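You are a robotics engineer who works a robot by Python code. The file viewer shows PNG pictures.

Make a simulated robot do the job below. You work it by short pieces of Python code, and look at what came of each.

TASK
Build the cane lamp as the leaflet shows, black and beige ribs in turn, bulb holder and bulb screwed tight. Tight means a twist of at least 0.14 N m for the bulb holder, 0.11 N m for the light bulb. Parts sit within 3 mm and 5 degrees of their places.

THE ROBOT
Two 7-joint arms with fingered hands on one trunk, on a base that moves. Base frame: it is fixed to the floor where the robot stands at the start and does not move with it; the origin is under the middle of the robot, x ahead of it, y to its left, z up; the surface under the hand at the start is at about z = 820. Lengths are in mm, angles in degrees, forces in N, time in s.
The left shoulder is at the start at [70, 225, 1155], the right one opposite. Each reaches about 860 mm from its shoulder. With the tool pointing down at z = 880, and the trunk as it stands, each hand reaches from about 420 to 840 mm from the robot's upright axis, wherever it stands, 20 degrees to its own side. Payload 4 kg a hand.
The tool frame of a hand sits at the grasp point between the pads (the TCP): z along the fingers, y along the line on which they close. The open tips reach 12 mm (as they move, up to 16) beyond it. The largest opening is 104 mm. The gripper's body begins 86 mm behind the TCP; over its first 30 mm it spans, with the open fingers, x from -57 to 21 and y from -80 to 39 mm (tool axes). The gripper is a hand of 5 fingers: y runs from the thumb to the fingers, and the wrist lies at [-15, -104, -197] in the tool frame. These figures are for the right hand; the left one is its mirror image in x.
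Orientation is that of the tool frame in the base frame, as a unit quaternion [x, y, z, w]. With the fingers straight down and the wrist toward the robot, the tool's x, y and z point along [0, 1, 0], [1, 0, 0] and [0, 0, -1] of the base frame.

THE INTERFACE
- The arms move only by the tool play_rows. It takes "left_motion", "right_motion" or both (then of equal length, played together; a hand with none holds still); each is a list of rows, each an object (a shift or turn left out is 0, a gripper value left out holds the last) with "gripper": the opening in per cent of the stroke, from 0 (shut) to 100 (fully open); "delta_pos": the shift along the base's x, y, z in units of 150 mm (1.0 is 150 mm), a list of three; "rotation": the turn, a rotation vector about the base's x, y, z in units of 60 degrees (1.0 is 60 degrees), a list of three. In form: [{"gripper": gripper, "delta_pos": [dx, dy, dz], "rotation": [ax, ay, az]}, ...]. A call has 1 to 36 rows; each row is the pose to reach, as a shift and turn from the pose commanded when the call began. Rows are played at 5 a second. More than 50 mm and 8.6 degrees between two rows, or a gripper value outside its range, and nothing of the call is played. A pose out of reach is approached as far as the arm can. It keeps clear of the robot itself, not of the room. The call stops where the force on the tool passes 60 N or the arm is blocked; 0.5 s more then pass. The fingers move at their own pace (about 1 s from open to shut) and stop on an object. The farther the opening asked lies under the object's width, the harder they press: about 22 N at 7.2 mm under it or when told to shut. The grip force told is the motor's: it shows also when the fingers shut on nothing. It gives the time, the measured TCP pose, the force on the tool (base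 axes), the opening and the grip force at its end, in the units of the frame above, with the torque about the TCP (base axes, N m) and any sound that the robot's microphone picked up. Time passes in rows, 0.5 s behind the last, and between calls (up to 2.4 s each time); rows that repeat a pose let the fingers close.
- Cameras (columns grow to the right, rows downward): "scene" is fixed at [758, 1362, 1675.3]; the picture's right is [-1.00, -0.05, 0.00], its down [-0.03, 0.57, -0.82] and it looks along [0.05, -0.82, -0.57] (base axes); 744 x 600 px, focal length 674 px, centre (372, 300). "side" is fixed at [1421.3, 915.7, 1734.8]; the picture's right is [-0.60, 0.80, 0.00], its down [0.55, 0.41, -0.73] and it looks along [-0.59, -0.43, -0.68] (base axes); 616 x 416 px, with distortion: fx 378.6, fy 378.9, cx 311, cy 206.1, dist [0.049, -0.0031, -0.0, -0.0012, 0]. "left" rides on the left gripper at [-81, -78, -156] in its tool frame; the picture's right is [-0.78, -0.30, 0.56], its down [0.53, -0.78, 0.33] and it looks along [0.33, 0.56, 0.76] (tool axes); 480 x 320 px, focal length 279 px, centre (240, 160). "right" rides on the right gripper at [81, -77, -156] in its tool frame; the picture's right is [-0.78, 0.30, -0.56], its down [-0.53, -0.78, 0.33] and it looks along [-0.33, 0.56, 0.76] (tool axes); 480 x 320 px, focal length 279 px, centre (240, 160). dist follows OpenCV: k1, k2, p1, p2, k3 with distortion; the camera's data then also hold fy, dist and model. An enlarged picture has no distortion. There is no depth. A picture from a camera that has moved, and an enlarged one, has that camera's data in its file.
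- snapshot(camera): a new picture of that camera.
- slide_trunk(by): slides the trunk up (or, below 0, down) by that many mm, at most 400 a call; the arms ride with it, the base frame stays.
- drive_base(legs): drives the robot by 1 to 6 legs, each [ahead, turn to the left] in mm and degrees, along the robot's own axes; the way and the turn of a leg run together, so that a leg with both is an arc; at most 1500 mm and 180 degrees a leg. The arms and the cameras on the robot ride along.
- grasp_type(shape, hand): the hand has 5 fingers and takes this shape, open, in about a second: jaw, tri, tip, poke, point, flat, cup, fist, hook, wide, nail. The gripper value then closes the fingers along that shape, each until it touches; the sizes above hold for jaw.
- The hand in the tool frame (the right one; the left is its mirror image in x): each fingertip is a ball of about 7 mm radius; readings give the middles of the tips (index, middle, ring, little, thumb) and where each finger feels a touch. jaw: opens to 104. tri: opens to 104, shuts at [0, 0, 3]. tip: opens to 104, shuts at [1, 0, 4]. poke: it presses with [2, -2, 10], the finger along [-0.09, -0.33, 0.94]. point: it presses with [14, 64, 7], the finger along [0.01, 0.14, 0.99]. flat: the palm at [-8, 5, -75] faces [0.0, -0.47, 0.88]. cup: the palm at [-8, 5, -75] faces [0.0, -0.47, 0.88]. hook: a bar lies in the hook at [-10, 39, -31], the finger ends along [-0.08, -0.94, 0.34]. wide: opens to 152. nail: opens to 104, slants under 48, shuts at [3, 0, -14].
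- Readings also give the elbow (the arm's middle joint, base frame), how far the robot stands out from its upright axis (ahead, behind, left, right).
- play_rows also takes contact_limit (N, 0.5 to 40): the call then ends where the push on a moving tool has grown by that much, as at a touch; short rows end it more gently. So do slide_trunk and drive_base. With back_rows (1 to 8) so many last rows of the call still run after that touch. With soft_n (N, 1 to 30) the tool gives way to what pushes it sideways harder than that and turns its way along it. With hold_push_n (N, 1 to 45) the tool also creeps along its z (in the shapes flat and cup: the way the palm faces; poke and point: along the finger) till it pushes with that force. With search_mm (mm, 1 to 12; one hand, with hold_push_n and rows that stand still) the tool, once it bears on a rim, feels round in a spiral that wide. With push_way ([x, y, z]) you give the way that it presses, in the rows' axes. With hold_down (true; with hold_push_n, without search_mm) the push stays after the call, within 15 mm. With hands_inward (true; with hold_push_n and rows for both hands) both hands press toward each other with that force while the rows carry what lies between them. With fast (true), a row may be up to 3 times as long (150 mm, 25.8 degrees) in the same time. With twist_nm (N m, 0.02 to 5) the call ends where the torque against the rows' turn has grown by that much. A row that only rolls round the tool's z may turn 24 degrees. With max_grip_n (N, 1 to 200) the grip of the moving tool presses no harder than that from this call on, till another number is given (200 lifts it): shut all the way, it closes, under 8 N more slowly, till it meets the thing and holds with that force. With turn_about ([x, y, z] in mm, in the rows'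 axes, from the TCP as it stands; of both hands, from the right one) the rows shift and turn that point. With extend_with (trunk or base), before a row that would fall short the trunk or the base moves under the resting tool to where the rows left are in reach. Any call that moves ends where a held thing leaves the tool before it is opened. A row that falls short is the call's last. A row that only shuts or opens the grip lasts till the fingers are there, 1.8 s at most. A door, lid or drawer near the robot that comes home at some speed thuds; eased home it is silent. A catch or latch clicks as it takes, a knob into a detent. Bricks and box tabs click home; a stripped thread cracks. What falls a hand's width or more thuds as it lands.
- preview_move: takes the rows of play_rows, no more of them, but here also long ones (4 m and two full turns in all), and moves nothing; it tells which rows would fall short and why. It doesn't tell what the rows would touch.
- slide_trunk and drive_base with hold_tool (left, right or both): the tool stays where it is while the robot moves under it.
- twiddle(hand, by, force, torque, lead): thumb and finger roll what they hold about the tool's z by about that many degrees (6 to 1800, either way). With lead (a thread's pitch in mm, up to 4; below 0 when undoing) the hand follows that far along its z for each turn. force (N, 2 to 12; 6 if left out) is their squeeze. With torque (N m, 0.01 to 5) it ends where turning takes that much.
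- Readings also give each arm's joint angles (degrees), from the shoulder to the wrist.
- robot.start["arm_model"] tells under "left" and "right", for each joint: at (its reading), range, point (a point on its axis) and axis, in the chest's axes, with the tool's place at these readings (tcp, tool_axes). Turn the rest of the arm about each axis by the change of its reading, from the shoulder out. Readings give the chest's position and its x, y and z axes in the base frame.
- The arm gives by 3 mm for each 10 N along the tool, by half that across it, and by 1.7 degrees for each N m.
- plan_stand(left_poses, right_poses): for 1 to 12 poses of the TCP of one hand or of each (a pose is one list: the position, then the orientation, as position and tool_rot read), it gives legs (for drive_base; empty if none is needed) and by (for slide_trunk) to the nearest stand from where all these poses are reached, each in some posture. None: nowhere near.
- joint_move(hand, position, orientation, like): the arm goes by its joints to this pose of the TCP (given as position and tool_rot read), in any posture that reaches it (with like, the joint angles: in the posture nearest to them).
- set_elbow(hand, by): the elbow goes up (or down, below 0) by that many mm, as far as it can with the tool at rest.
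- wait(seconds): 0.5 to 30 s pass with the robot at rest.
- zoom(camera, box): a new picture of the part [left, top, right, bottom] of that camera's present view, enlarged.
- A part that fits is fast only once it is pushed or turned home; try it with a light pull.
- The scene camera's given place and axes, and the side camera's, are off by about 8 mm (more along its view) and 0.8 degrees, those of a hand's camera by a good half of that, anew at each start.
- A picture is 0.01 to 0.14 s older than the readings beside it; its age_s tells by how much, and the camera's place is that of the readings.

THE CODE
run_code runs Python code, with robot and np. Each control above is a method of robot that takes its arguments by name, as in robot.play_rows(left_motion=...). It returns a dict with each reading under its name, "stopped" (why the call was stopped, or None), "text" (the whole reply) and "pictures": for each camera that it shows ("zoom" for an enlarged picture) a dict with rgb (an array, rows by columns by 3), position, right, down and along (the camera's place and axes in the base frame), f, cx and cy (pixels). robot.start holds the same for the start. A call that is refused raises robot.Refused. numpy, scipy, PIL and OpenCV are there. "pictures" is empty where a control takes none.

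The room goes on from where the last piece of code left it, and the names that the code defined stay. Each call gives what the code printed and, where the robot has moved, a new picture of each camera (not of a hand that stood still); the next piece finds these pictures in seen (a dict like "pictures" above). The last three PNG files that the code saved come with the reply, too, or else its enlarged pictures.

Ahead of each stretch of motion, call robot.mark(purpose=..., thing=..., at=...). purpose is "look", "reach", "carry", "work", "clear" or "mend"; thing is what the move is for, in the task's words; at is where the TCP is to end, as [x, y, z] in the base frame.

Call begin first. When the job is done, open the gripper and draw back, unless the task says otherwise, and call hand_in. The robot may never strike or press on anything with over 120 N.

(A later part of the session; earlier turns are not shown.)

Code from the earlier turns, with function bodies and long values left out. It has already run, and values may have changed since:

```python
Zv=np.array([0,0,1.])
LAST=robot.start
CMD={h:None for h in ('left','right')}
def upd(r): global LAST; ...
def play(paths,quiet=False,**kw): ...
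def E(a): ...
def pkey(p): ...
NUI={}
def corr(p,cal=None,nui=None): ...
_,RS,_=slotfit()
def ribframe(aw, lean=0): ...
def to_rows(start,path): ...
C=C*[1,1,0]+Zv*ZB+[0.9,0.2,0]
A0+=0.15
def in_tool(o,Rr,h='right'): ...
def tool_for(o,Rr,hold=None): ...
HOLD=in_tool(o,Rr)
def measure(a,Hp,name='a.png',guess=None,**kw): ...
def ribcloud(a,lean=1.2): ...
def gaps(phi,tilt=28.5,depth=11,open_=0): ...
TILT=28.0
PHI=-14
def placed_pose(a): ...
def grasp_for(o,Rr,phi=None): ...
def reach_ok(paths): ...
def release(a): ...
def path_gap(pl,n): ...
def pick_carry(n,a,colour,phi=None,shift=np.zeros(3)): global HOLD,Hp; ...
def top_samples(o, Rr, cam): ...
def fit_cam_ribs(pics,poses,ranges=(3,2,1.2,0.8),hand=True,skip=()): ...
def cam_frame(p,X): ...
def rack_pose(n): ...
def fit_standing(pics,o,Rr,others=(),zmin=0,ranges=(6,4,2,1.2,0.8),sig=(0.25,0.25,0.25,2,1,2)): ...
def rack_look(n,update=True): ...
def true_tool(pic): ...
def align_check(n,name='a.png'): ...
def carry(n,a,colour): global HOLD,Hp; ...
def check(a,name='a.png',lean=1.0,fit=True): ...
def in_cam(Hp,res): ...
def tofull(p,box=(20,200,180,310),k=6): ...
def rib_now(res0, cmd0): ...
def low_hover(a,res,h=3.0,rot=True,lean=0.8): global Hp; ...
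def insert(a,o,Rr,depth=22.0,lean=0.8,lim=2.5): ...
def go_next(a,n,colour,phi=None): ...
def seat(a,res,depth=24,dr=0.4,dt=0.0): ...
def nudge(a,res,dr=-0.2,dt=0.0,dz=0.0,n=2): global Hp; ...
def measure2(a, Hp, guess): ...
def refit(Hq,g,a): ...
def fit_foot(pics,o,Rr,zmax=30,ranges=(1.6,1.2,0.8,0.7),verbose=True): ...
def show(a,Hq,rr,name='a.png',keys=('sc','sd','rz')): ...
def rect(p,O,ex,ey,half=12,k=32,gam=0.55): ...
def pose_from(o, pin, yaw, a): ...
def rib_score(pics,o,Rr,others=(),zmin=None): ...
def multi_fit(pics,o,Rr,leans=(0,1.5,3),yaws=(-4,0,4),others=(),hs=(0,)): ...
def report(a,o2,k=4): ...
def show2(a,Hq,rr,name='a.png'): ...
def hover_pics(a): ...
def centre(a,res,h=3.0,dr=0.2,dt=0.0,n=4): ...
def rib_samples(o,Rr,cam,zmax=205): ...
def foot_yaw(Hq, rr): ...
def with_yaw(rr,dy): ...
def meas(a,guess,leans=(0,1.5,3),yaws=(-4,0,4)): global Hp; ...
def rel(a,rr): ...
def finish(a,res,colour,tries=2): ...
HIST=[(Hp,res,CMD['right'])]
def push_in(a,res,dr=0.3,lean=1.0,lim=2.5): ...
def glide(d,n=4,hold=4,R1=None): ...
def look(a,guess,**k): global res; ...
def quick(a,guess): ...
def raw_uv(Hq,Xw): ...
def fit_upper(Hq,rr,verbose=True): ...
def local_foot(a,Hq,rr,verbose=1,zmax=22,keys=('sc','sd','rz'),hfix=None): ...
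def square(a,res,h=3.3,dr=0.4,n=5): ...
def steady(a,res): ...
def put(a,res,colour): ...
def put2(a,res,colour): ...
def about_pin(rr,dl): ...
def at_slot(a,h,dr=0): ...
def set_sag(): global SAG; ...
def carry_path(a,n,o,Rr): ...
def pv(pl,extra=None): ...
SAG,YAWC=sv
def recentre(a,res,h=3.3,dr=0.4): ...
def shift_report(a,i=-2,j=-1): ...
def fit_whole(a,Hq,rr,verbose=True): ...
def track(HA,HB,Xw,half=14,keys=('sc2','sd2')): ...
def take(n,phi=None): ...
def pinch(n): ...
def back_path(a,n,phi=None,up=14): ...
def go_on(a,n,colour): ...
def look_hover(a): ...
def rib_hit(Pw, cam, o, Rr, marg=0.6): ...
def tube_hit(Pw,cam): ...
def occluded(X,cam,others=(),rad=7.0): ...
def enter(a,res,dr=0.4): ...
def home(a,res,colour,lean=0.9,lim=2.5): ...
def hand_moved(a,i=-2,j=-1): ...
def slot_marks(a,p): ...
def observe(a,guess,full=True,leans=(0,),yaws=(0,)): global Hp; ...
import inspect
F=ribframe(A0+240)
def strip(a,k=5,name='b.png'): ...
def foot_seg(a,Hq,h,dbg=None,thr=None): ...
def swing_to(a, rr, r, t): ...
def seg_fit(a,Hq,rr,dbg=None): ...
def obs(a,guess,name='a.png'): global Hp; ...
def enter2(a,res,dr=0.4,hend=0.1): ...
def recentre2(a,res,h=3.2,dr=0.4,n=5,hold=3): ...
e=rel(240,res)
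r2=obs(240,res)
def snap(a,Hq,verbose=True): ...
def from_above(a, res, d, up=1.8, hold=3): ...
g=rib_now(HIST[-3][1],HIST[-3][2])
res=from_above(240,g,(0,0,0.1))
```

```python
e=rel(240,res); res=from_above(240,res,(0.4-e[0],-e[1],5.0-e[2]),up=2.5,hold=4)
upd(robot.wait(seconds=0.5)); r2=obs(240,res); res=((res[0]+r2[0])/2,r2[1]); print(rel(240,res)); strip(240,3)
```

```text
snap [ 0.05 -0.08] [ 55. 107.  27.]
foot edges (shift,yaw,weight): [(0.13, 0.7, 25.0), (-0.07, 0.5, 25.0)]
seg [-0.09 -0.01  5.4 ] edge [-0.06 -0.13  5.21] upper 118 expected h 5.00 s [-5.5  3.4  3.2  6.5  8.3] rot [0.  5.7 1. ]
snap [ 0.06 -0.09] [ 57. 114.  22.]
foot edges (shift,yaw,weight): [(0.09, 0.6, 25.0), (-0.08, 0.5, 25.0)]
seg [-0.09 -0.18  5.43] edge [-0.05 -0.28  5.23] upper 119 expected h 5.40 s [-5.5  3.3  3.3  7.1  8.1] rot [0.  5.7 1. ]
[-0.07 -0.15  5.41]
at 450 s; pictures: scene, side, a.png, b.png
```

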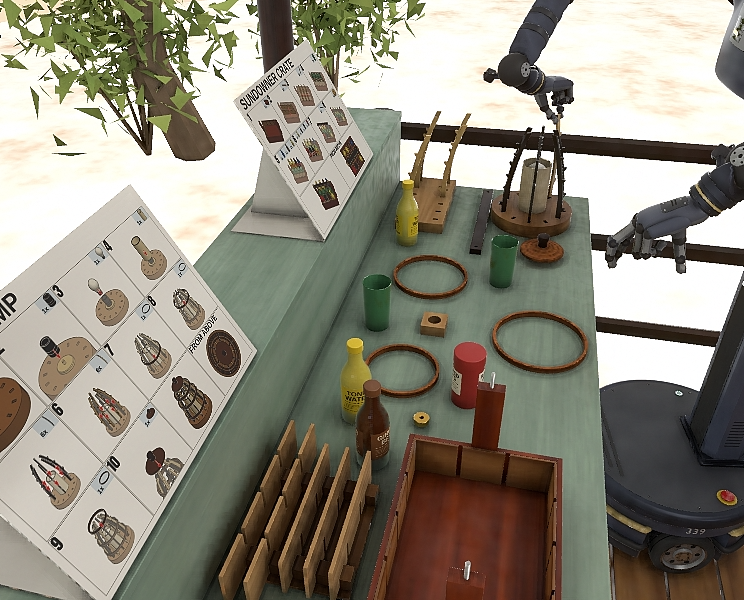

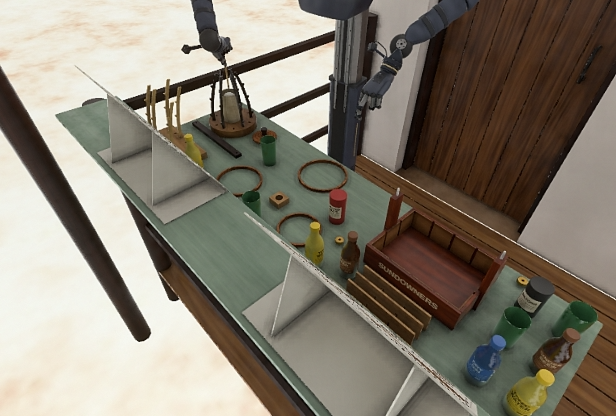

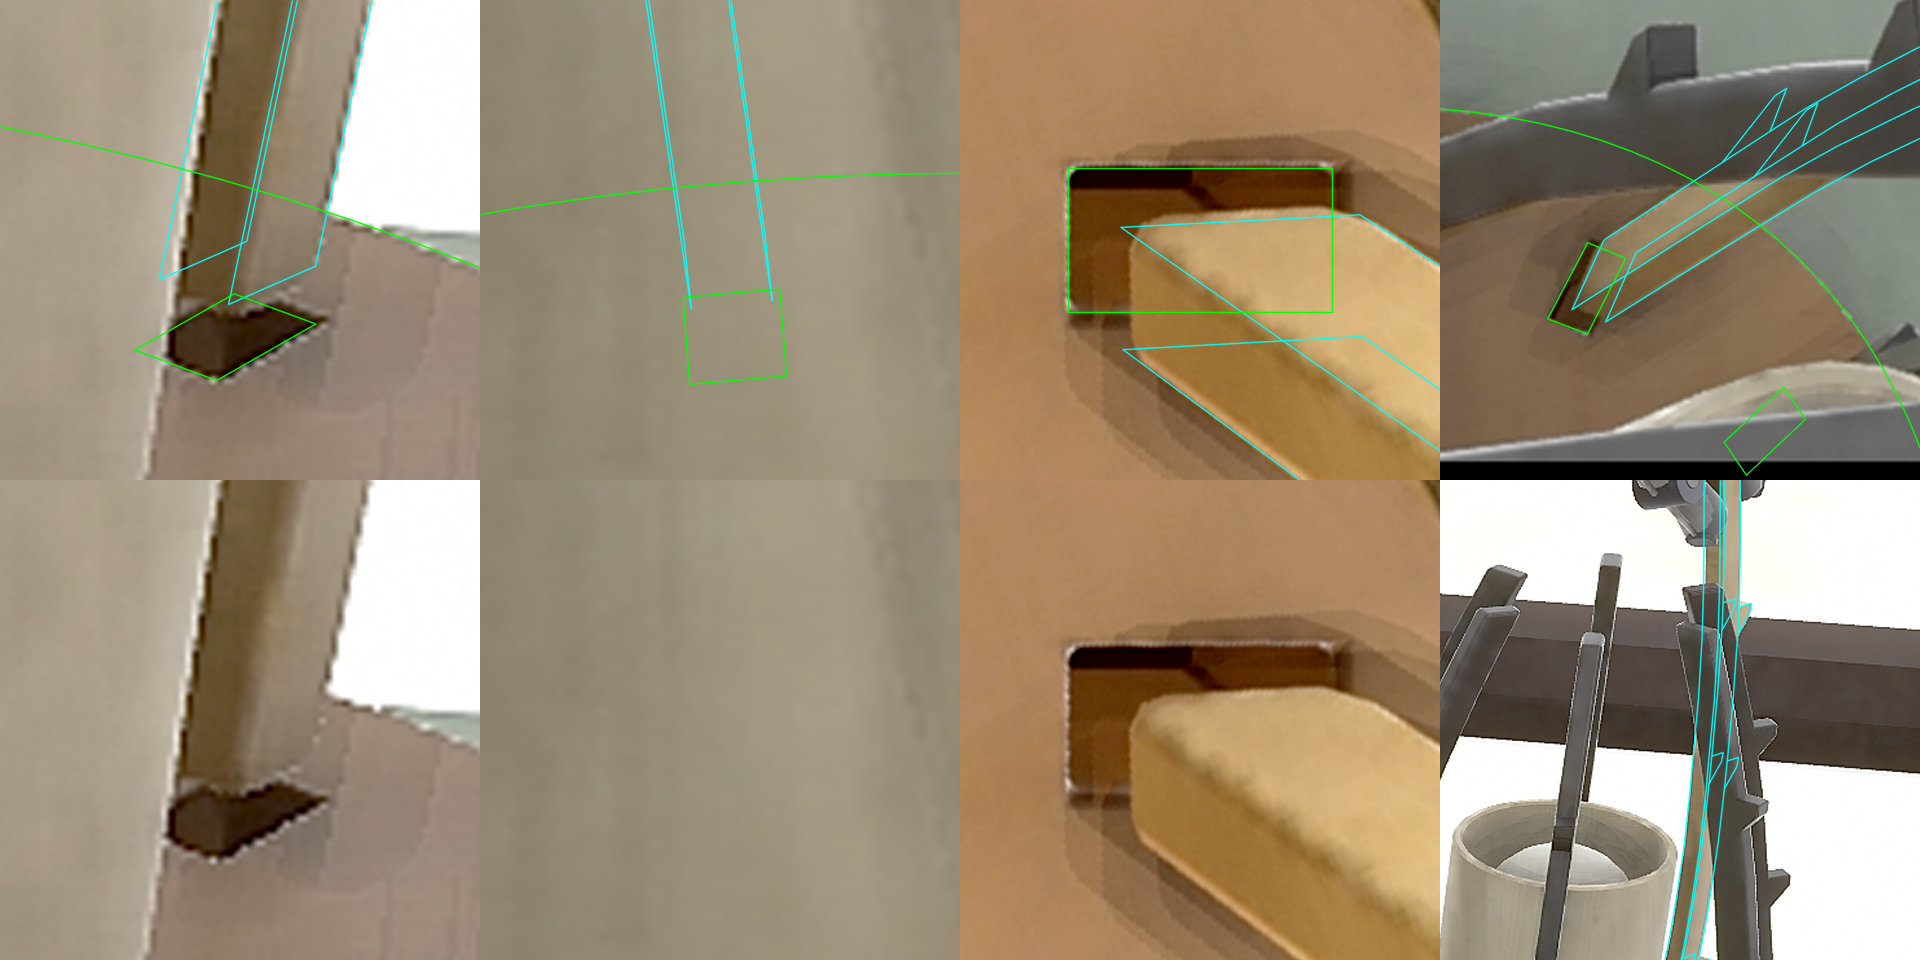

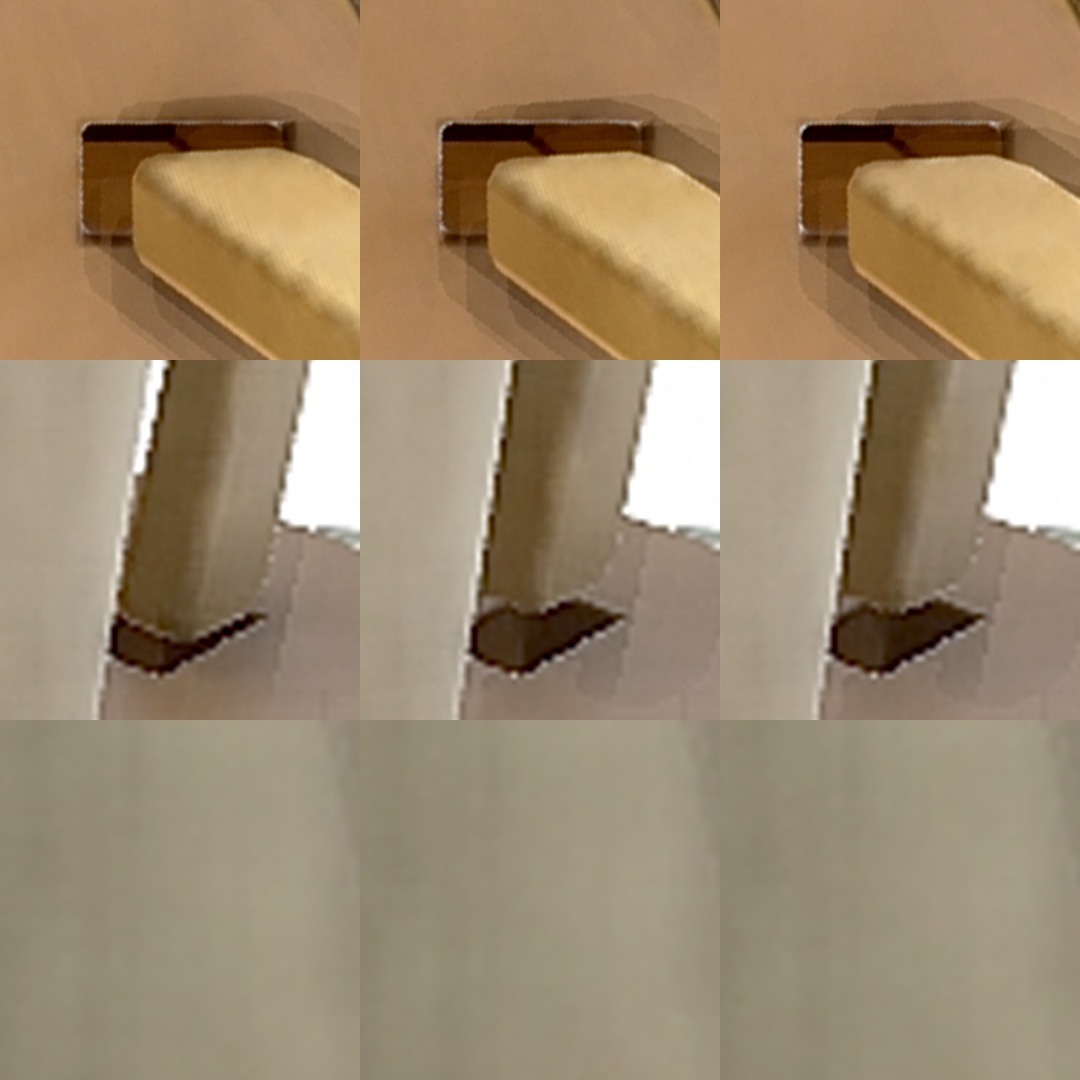

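```python
res=recentre2(240,res,h=3.0,dr=0.1,n=5,hold=2); e=rel(240,res)
if abs(e[1])<0.4 and -0.3<e[0]<1.1:
    res=enter2(240,res,dr=float(np.clip(e[0],0.1,0.7)))
strip(240,3)
```

```text
snap [0.04 0.03] [50. 98. 29.]
foot edges (shift,yaw,weight): [(0.1, 0.5, 25.0), (-0.05, 0.1, 25.0)]
seg [ 0.73 -0.48  3.07] edge [ 0.78 -0.58  2.82] upper 117 expected h 3.00 s [-4.7  3.   3.1  6.3  6.1] rot [-0.1  5.5  1. ]
at 452 s; pictures: scene, side, a.png, b.png
```

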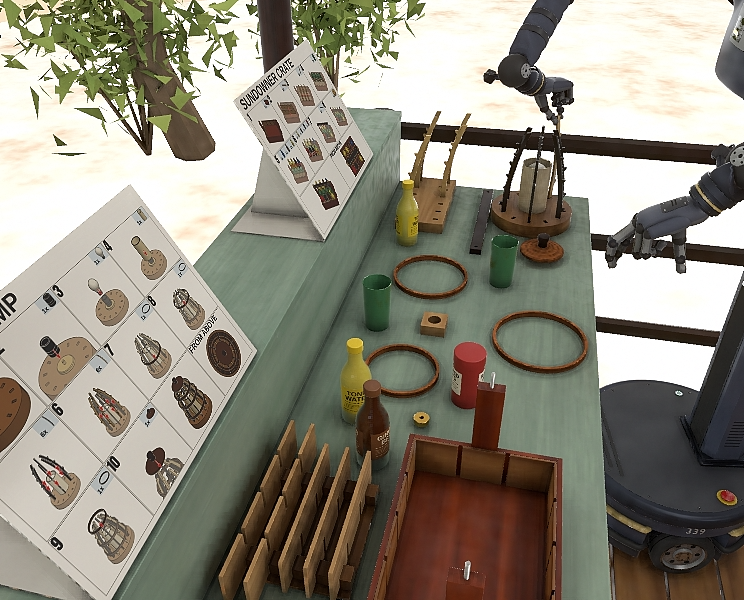

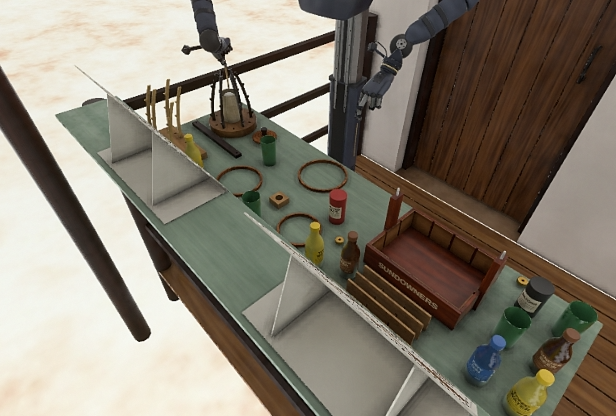

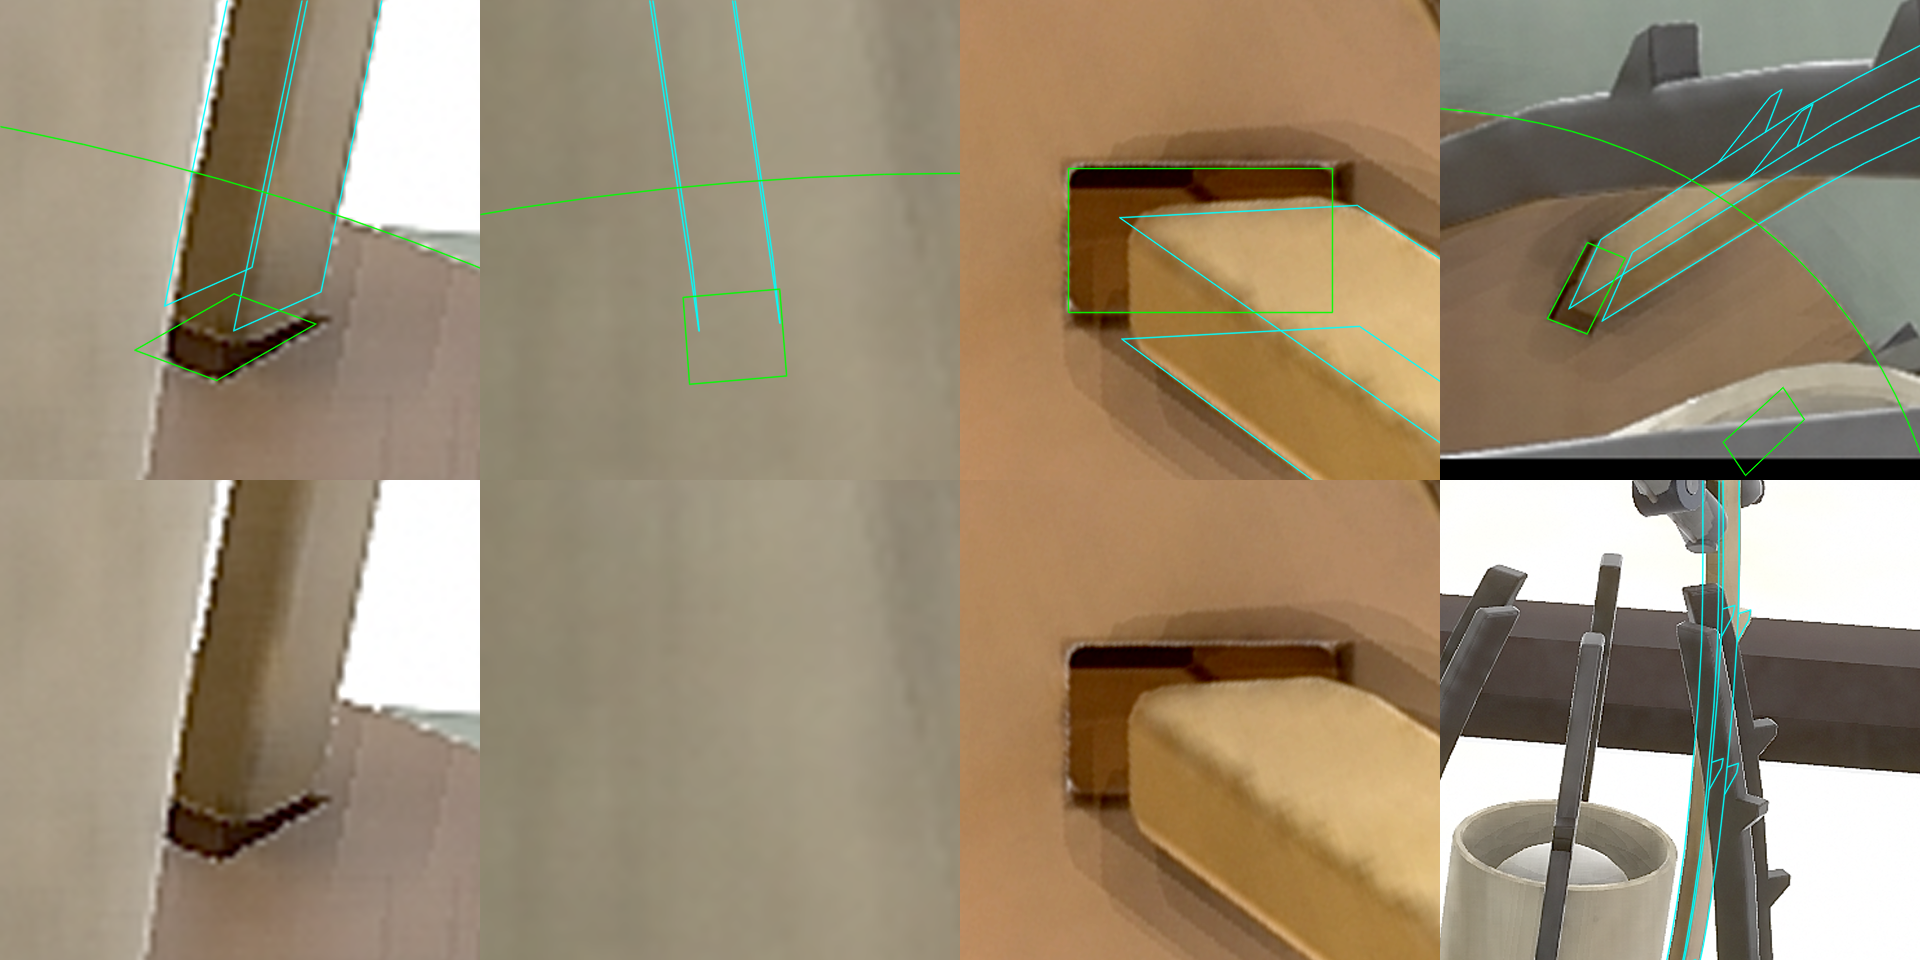

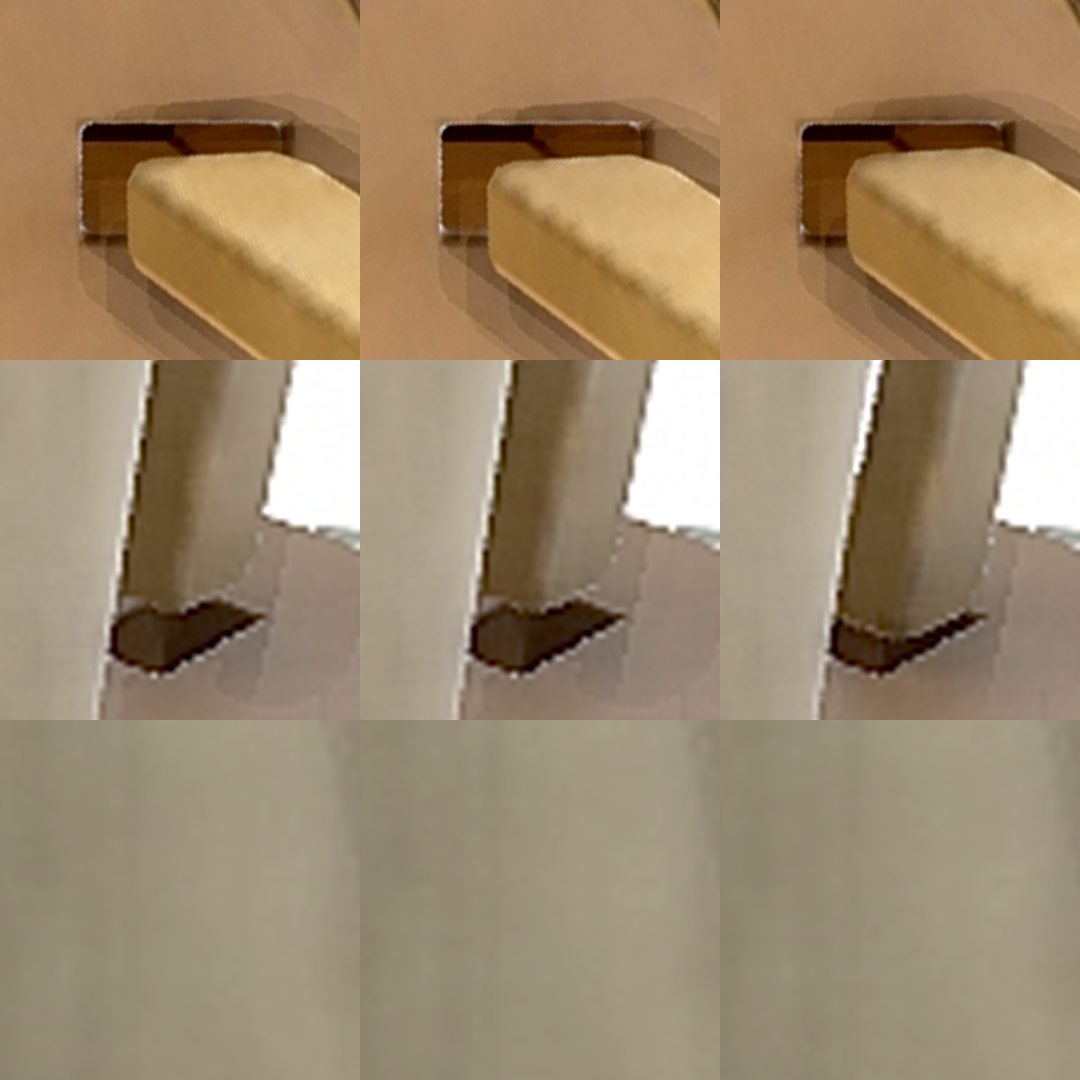

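```python
upd(robot.wait(seconds=0.5)); r2=obs(240,res); res=((res[0]+r2[0])/2,r2[1]); print(rel(240,res))
res=enter2(240,res,dr=0.5); strip(240,3)
```

```text
snap [0.04 0.26] [ 38. 117.  30.]
foot edges (shift,yaw,weight): [(0.1, 0.2, 25.0), (-0.05, 0.1, 25.0)]
seg [0.93 0.4  2.78] edge [0.92 0.36 2.71] upper 113 expected h 3.07 s [-4.5  3.9  2.9  7.8 11.1] rot [0.1 5.5 1. ]
[ 0.84 -0.07  2.93]
F [-0.7, 0.5, 0.4]
snap [0.23 0.41] [30. 90. 26.]
foot edges (shift,yaw,weight): [(0.08, -0.7, 25.0), (-0.1, 0.5, 25.0)]
seg [0.4  0.08 0.7 ] edge [0.43 0.04 0.64] upper 113 expected h 0.43 s [-5.   3.5  2.3  5.4  7.7] rot [0.2 5.5 1. ]
at 454 s; pictures: scene, side, a.png, b.png
```

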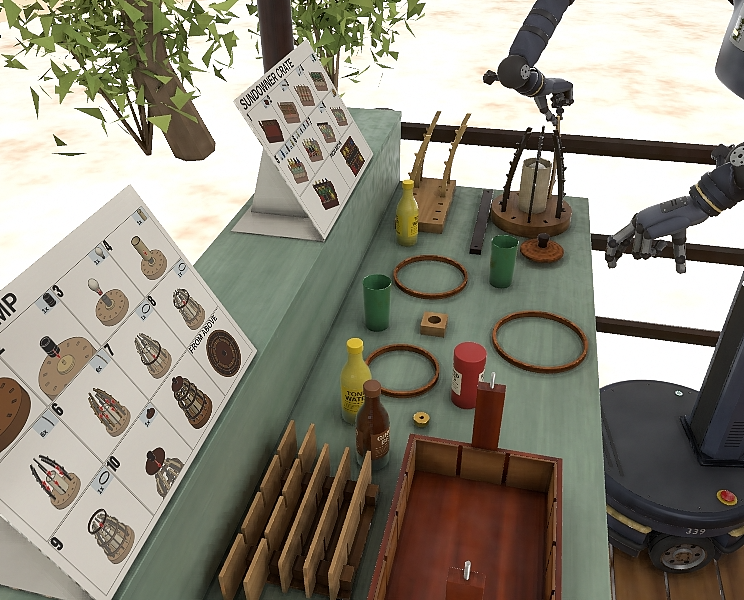

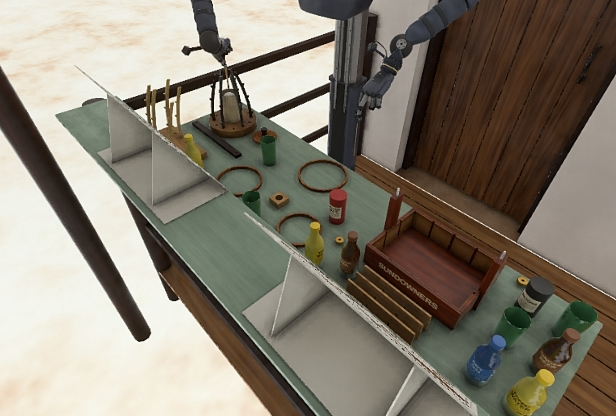

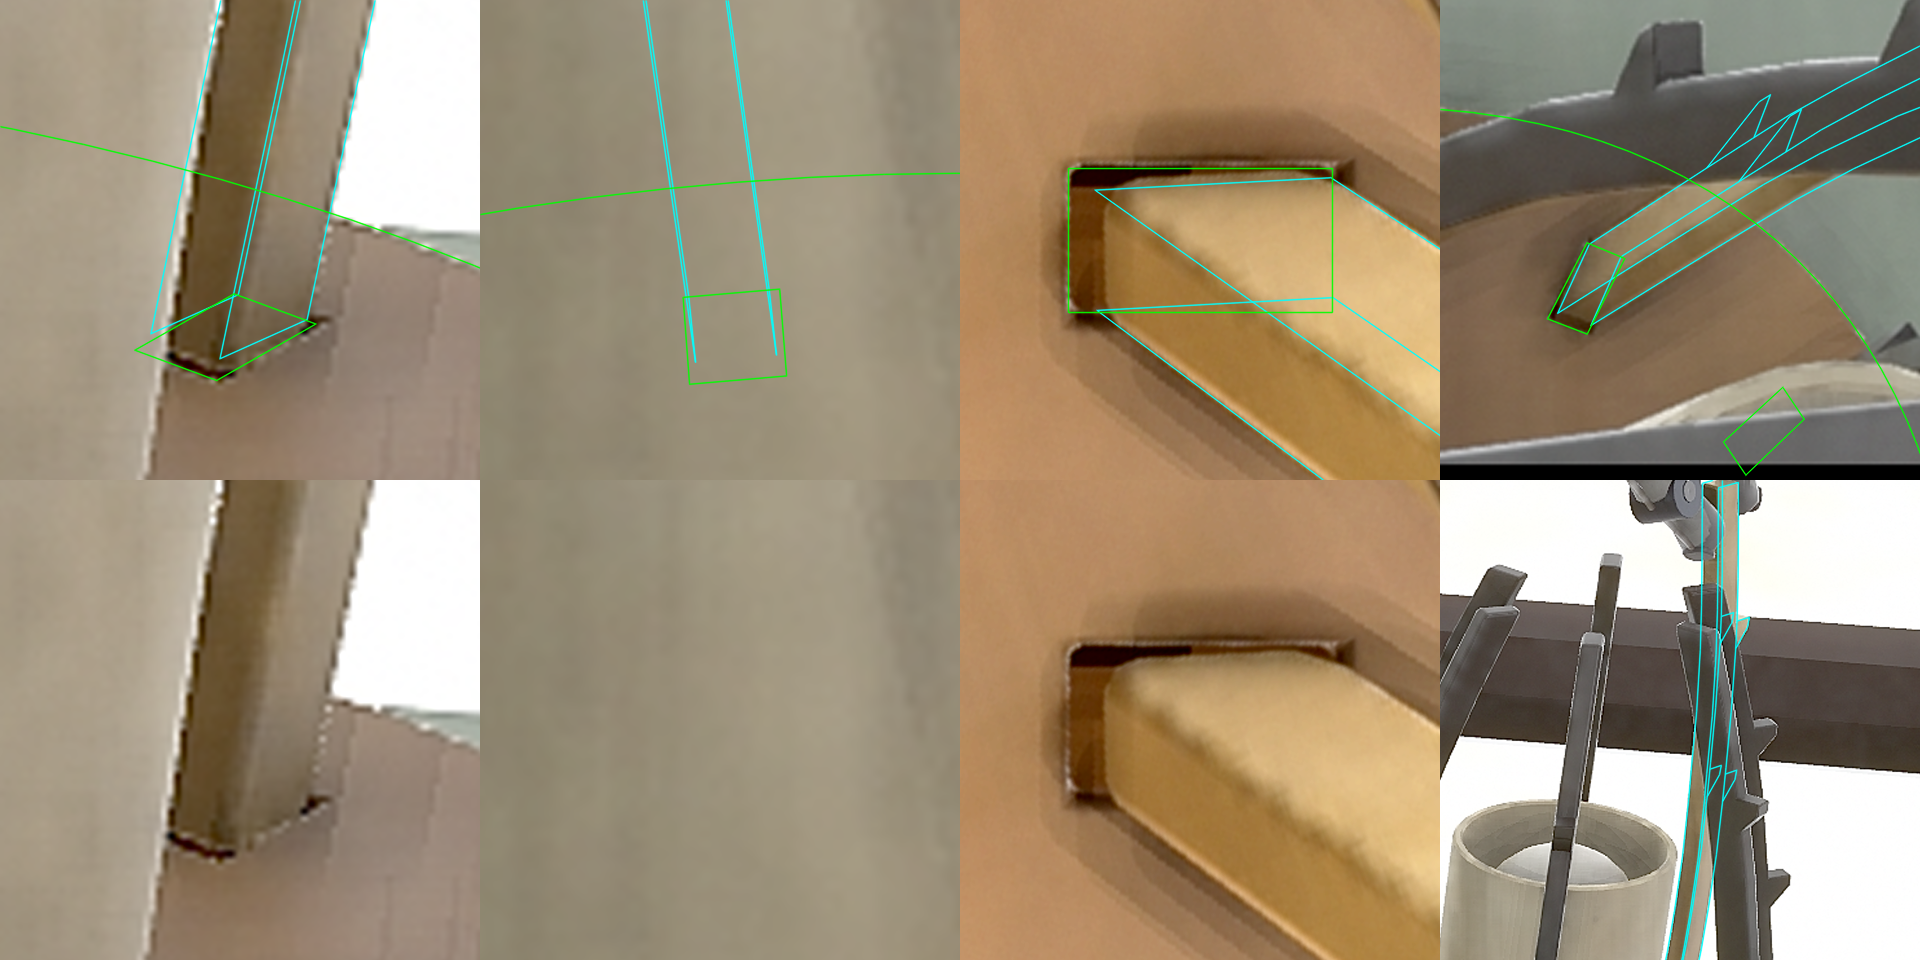

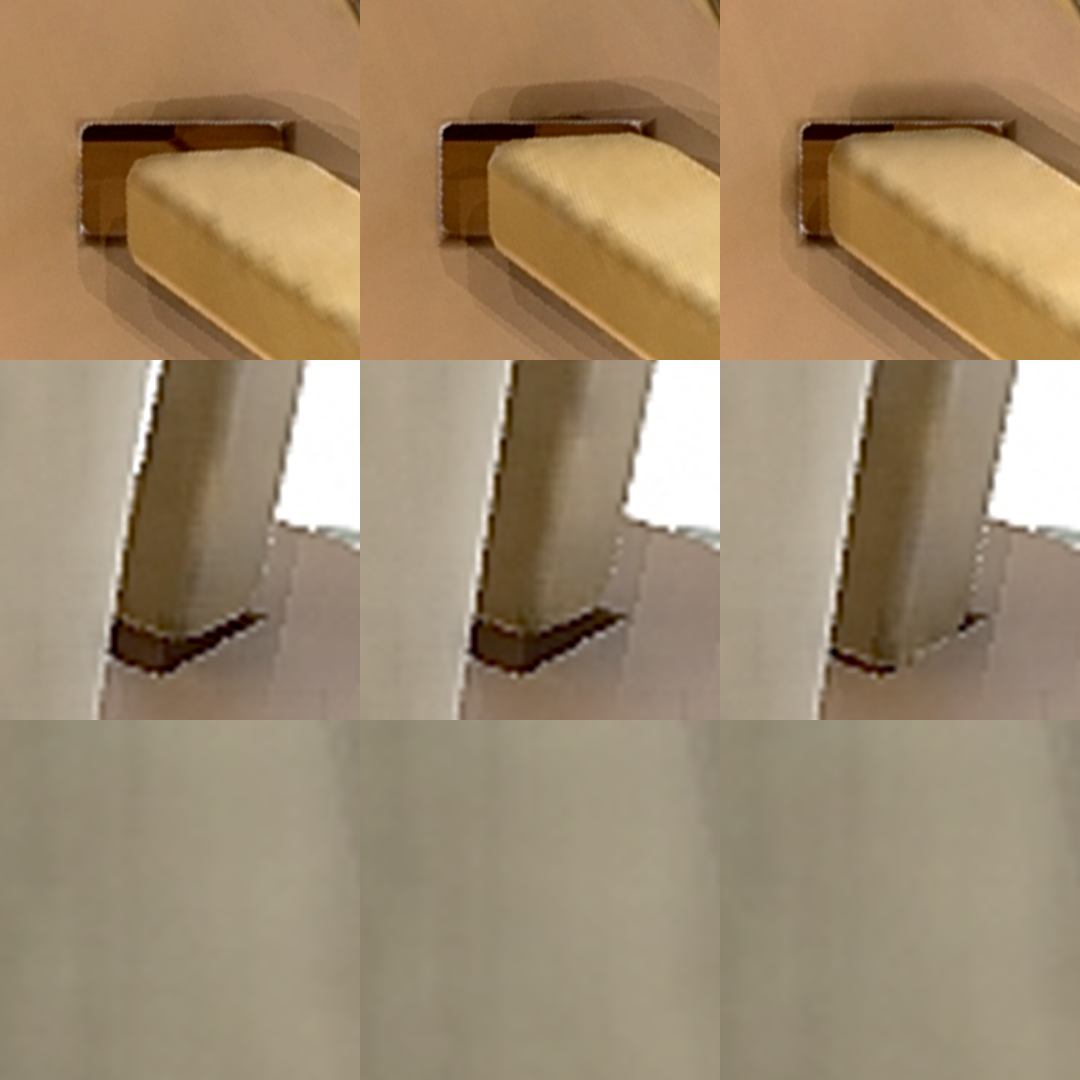

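```python
ok=home(240,res,'beige'); print(ok)
```

```text
STOPPED: stopped in row 14 (right hand): the force on the tool changed by as much as was asked; the commanded pose now lies on the row's line, as far along as the tool got
t457.2 right [ 404.8 -278.3 1056.2] err [0. 0. 0.] [0. 0. 0.] F [-0.1, 0.2, 1.4] M [0.02, -0.03, -0.05] w 8.2 gf 5.8 q [  84   21 -130   71  -68  113   -3] elb [ 379 -328 1383]
    right_touch: [[1.0, 5.5, 3.3], -, -, -, [0.2, -8.3, 3.5]]
    right joints allow a turn about the tool's z of: [180.0, -170.0]
    stopped in row 14 (right hand): the force on the tool changed by as much as was asked; the commanded pose now lies on the row's line, as far along as the tool got
foot height by the readings -19.1
True
at 457 s; pictures: scene, right, side, b.png
```

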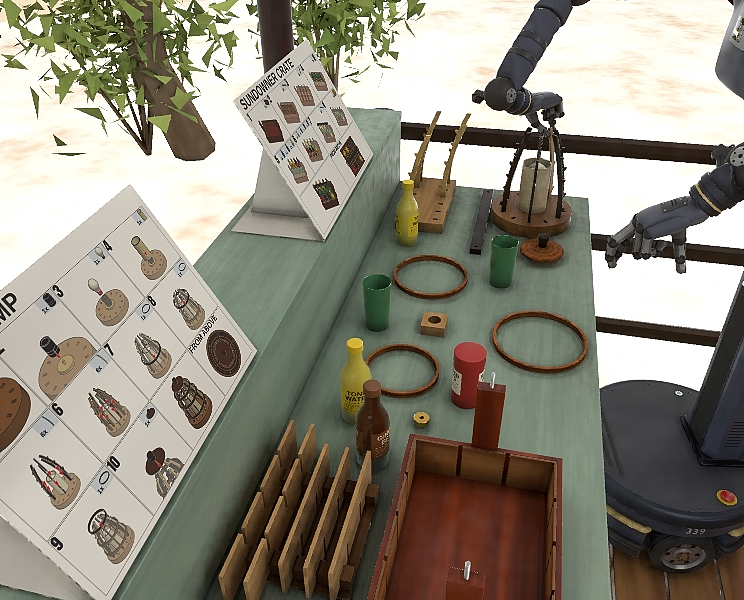

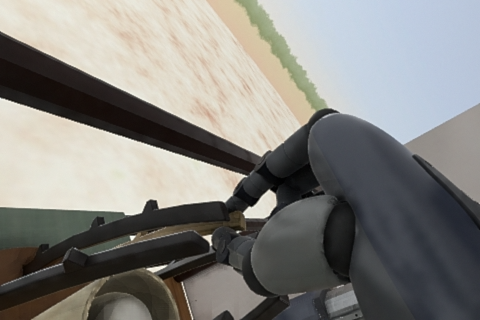

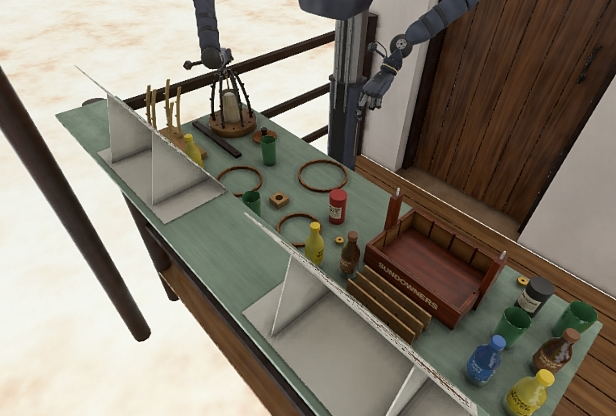

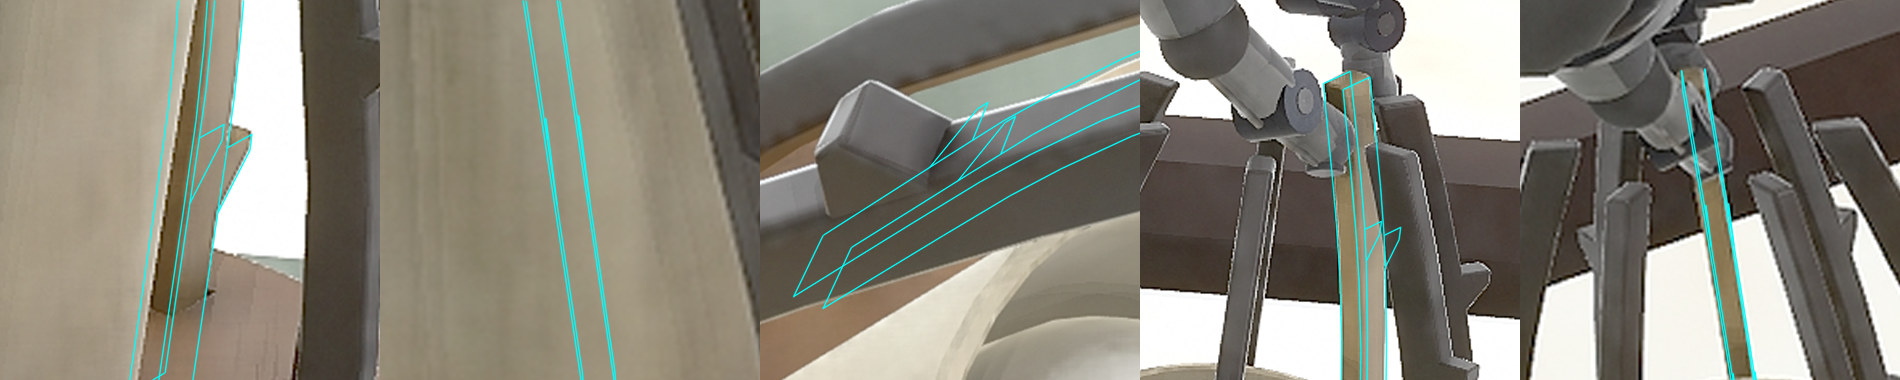

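```python
LEAN=-4.0; YAWC=-1.0; HOV=7.0
def set_sag():
    global SAG
    t=LAST['right_touch']; yc=(t[0][1]+t[4][1])/2; SAG=float(np.clip(0.4*(0.2-yc),-0.5,1.5)); print('yc',yc,'sag',SAG)
src=inspect.getsource(carry_path).replace("w+=[at_slot(a,27,24),at_slot(a,HOV)]","w+=[at_slot(a,28,22),at_slot(a,HOV+9)]").replace("return lift+rest","end=at_slot(a,HOV); return lift+rest[:-1]+[(end[0]+Zv*u,end[1],None) for u in (8,4.2,1.6,0)]")
exec(src); CARRY_SRC=src
ok=go_next(240,'N5','beige'); print(ok)
```

```text
PREVIEW 37 right hand would fall short: row 34, 35, 36 (row 34: joint 3, 5 at its end (1 is at the shoulder); short by 10.0 mm and 7.0 degrees; another posture of the arm reaches the last pose; with extend_with the robot looks for a place from which the rows are in reach)
None
at 458 s; pictures: scene, right, side
```

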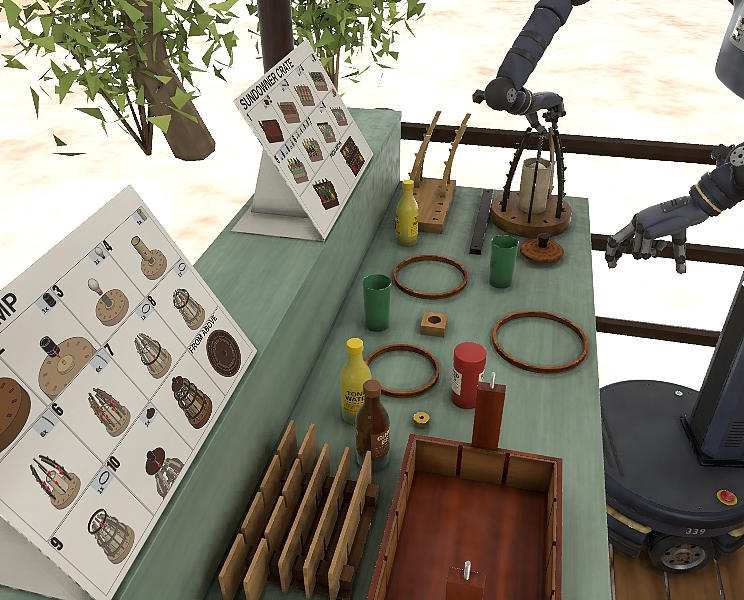

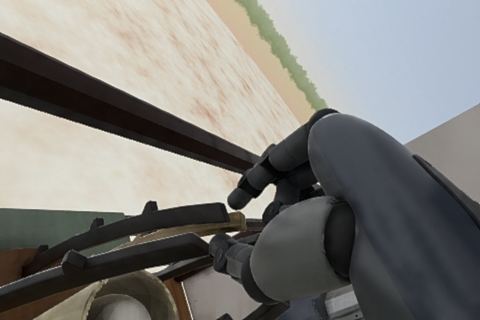

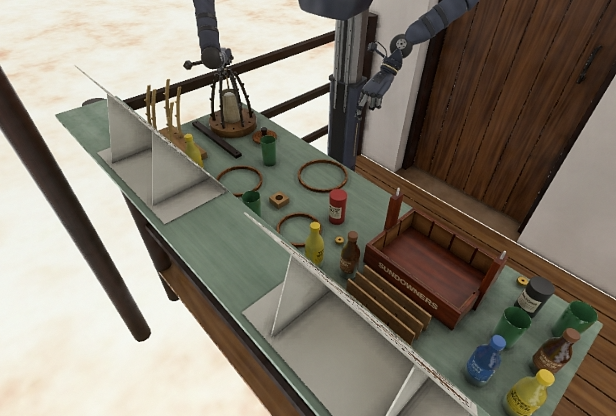

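```python
for n in ('N3','N5','F1'):
    pl=back_path(240,n); print(n,len(pl),reach_ok({'right':pl}))
print(PHI,TILT,robot.start['arm_model']['right'])
```

```text
N3 37 True
PREVIEW 37 right hand would fall short: row 34, 35, 36 (row 34: joint 3, 5 at its end (1 is at the shoulder); short by 10.0 mm and 7.0 degrees; another posture of the arm reaches the last pose; with extend_with the robot looks for a place from which the rows are in reach)
N5 37 False
F1 37 True
-14 28.0 {'at': [-4.91, 115.36, 15.68, 115.06, 96.44, -56.43, 35.8], 'range': [[-66.0, 170.0], [-23.0, 147.0], [-147.0, 147.0], [2.0, 144.0], [-164.0, 164.0], [-115.0, 115.0], [-172.0, 172.0]], 'point': [[69.8, -154.8, 0.1], [69.8, -224.8, 0.1], [73.4, -314.3, 42.4], [101.5, -520.7, 144.2], [197.0, -487.7, 149.8], [380.9, -385.0, 142.5], [414.0, -384.9, 98.6]], 'axis': [[0.0, -1.0, 0.0001], [-0.9963, 0.0, 0.0854], [0.0366, -0.9036, 0.4268], [-0.195, 0.4125, 0.8899], [0.8724, 0.4876, -0.0349], [0.4673, -0.8109, 0.3522], [0.602, 0.0001, -0.7985]], 'slides': [False, False, False, False, False, False, False], 'tcp': [485.4, -369.9, -54.8], 'tool_axes': [[-0.0002, 1.0, -0.0001], [1.0, 0.0002, 0.0002], [0.0002, -0.0001, -1.0]]}
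at 458 s; pictures: scene, side
```

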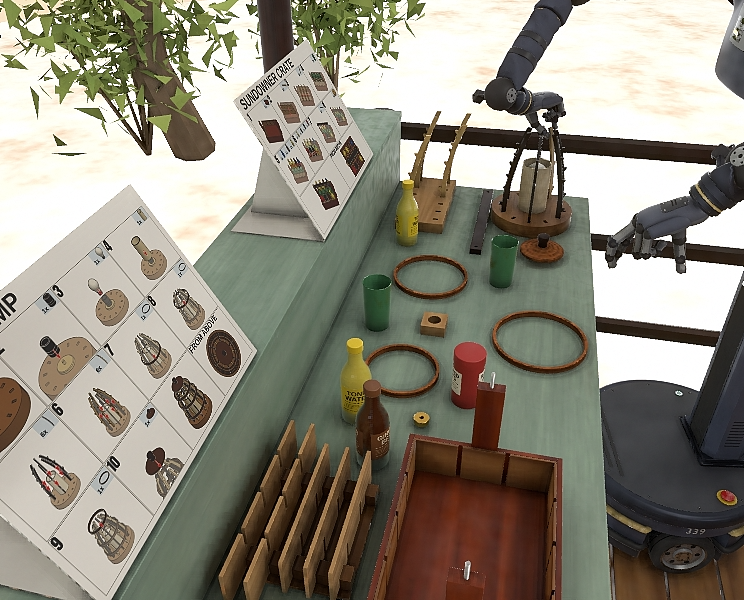

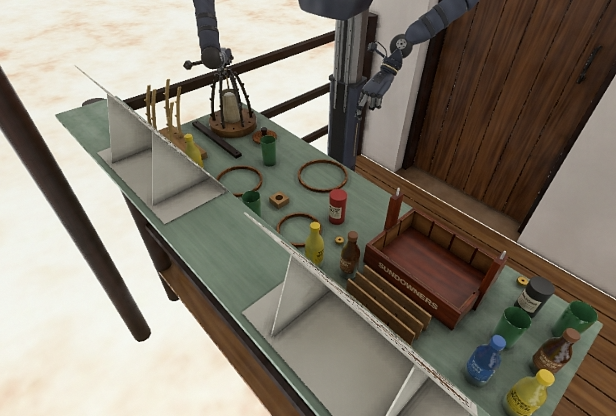

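```python
def plan_both(a_prev,n,a,phi=None):
    global HOLD,SAG
    keep=(HOLD,SAG,CMD['right'])
    pl=back_path(a_prev,n,phi); o,Rr=rack_pose(n); pg,Rg=grasp_for(o,Rr,phi)
    HOLD=(Rg.T@(o-pg),Rg.T@Rr); SAG=0.; CMD['right']=(pg,Rg)
    p2=carry_path(a,n,o,Rr); fin=tool_for(C+E(A0+a)*RS-Zv*19,ribframe(A0+a,1.0)); g=path_gap(p2,n)
    HOLD,SAG,CMD['right']=keep
    k=max(6,int(34*len(pl)/(len(pl)+len(p2))))
    rows=[pl[int(round(i))] for i in np.linspace(0,len(pl)-1,k)]+[(pg,Rg,None)]+[p2[int(round(i))] for i in np.linspace(2,len(p2)-1,34-k)]+[(fin[0],fin[1],None)]
    r=robot.preview_move(right_motion=to_rows(CMD['right'],rows)); return k,g,r['text']
for n,a in (('N3',-60),('N3',0),('N3',300),('F1',-60),('F4',-60)):
    print(n,a,plan_both(240,n,a))
```

```text
N3 -60 (21, (np.float64(36.619234427497815), np.float64(44.07925810440639)), 'every row is in reach\nright fingertips at the last pose, as now bent (base frame): [[443.0, -303.0, 1058.0], [435.0, -260.0, 1097.0], [418.0, -256.0, 1107.0], [408.0, -255.0, 1113.0], [434.0, -275.0, 1043.0]]')
N3 0 (23, (np.float64(36.61923442749781), np.float64(44.079258104406435)), 'every row is in reach\nright fingertips at the last pose, as now bent (base frame): [[479.0, -264.0, 1058.0], [438.0, -249.0, 1097.0], [427.0, -261.0, 1107.0], [420.0, -270.0, 1113.0], [450.0, -257.0, 1043.0]]')
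N3 300 (13, (np.float64(29.523138546723924), np.float64(44.07925810440639)), 'right hand would fall short: row 30, 31, 32, 33, 34, 35, 36 (row 30: joint 6, 7 at its end (1 is at the shoulder); short by 8.0 mm and 4.0 degrees; another posture of the arm reaches the last pose; with extend_with the robot looks for a place from which the rows are in reach)\nright fingertips at the last pose, as now bent (base frame): [[443.0, -303.0, 1058.0], [435.0, -260.0, 1097.0], [418.0, -256.0, 1107.0], [408.0, -255.0, 1113.0], [434.0, -275.0, 1043.0]]')
F1 -60 (19, (np.float64(36.619234427497815), np.float64(44.07925810440639)), 'every row is in reach\nright fingertips at the last pose, as now bent (base frame): [[443.0, -303.0, 1058.0], [435.0, -260.0, 1097.0], [418.0, -256.0, 1107.0], [408.0, -255.0, 1113.0], [434.0, -275.0, 1043.0]]')
F4 -60 (20, (np.float64(36.619234427497815), np.float64(44.07925810440639)), 'every row is in reach\nright fingertips at the last pose, as now bent (base frame): [[443.0, -303.0, 1058.0], [435.0, -260.0, 1097.0], [418.0, -256.0, 1107.0], [408.0, -255.0, 1113.0], [434.0, -275.0, 1043.0]]')
at 458 s; pictures: scene, side
```

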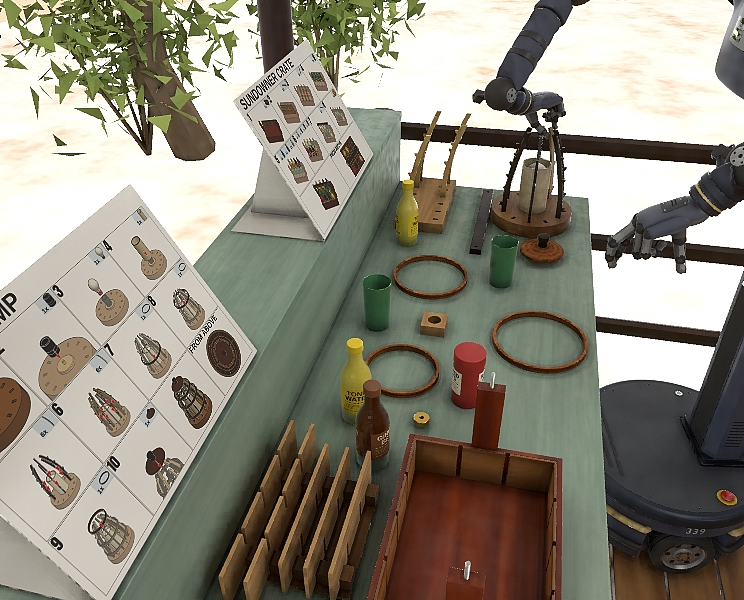

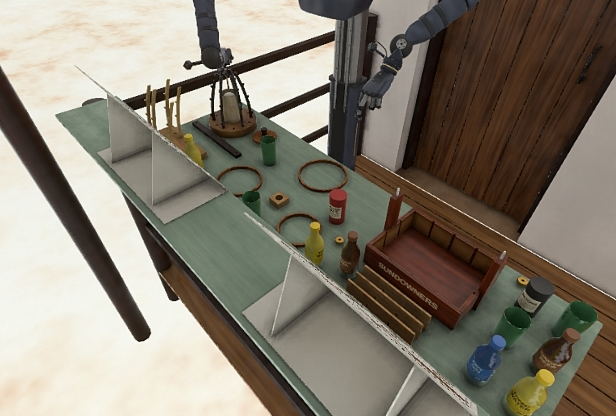

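```python
ok=go_on(240,'N3','beige'); print(ok, LAST['right_joint angles'])
```

```text
t467.0 right [ 602.3 -310.5 1077.9] err [-1.83 -1.82 -0.49] [-0.12 -0.24  0.34] F [0.0, -0.3, -0.1] M [-0.02, -0.03, 0.01] w 31.4 gf 0.0 q [ 11  27 -21 104 -22 -60  42] elb [ 148 -367 1140]
    right joints allow a turn about the tool's z of: [110.0, -250.0]
N3 cam [-3.08  0.28 -0.05  0.03  0.49  0.02] | pinch point off by (radial,tang,z) [-0.59  0.81  0.22] [-0.55  0.44  0.21 -0.43  0.01  1.61]
true-cmd [-1.79 -1.32 -0.39] reading-cmd [-1.83 -1.82 -0.49]
rib pinch point in true tool [ 1.25 -1.01  2.56] sideways error 0.98 reading says 1.08
touch [[0.5, 5.4, 4.2], None, None, None, [-0.1, -5.4, 3.1]] w 5.5
yc 0.0 sag 0.08000000000000002
True [11.9, 24.7, -21.3, 97.5, -24.9, -54.7, 45.0]
at 470 s; pictures: scene, right, side, b.png, c.png
```

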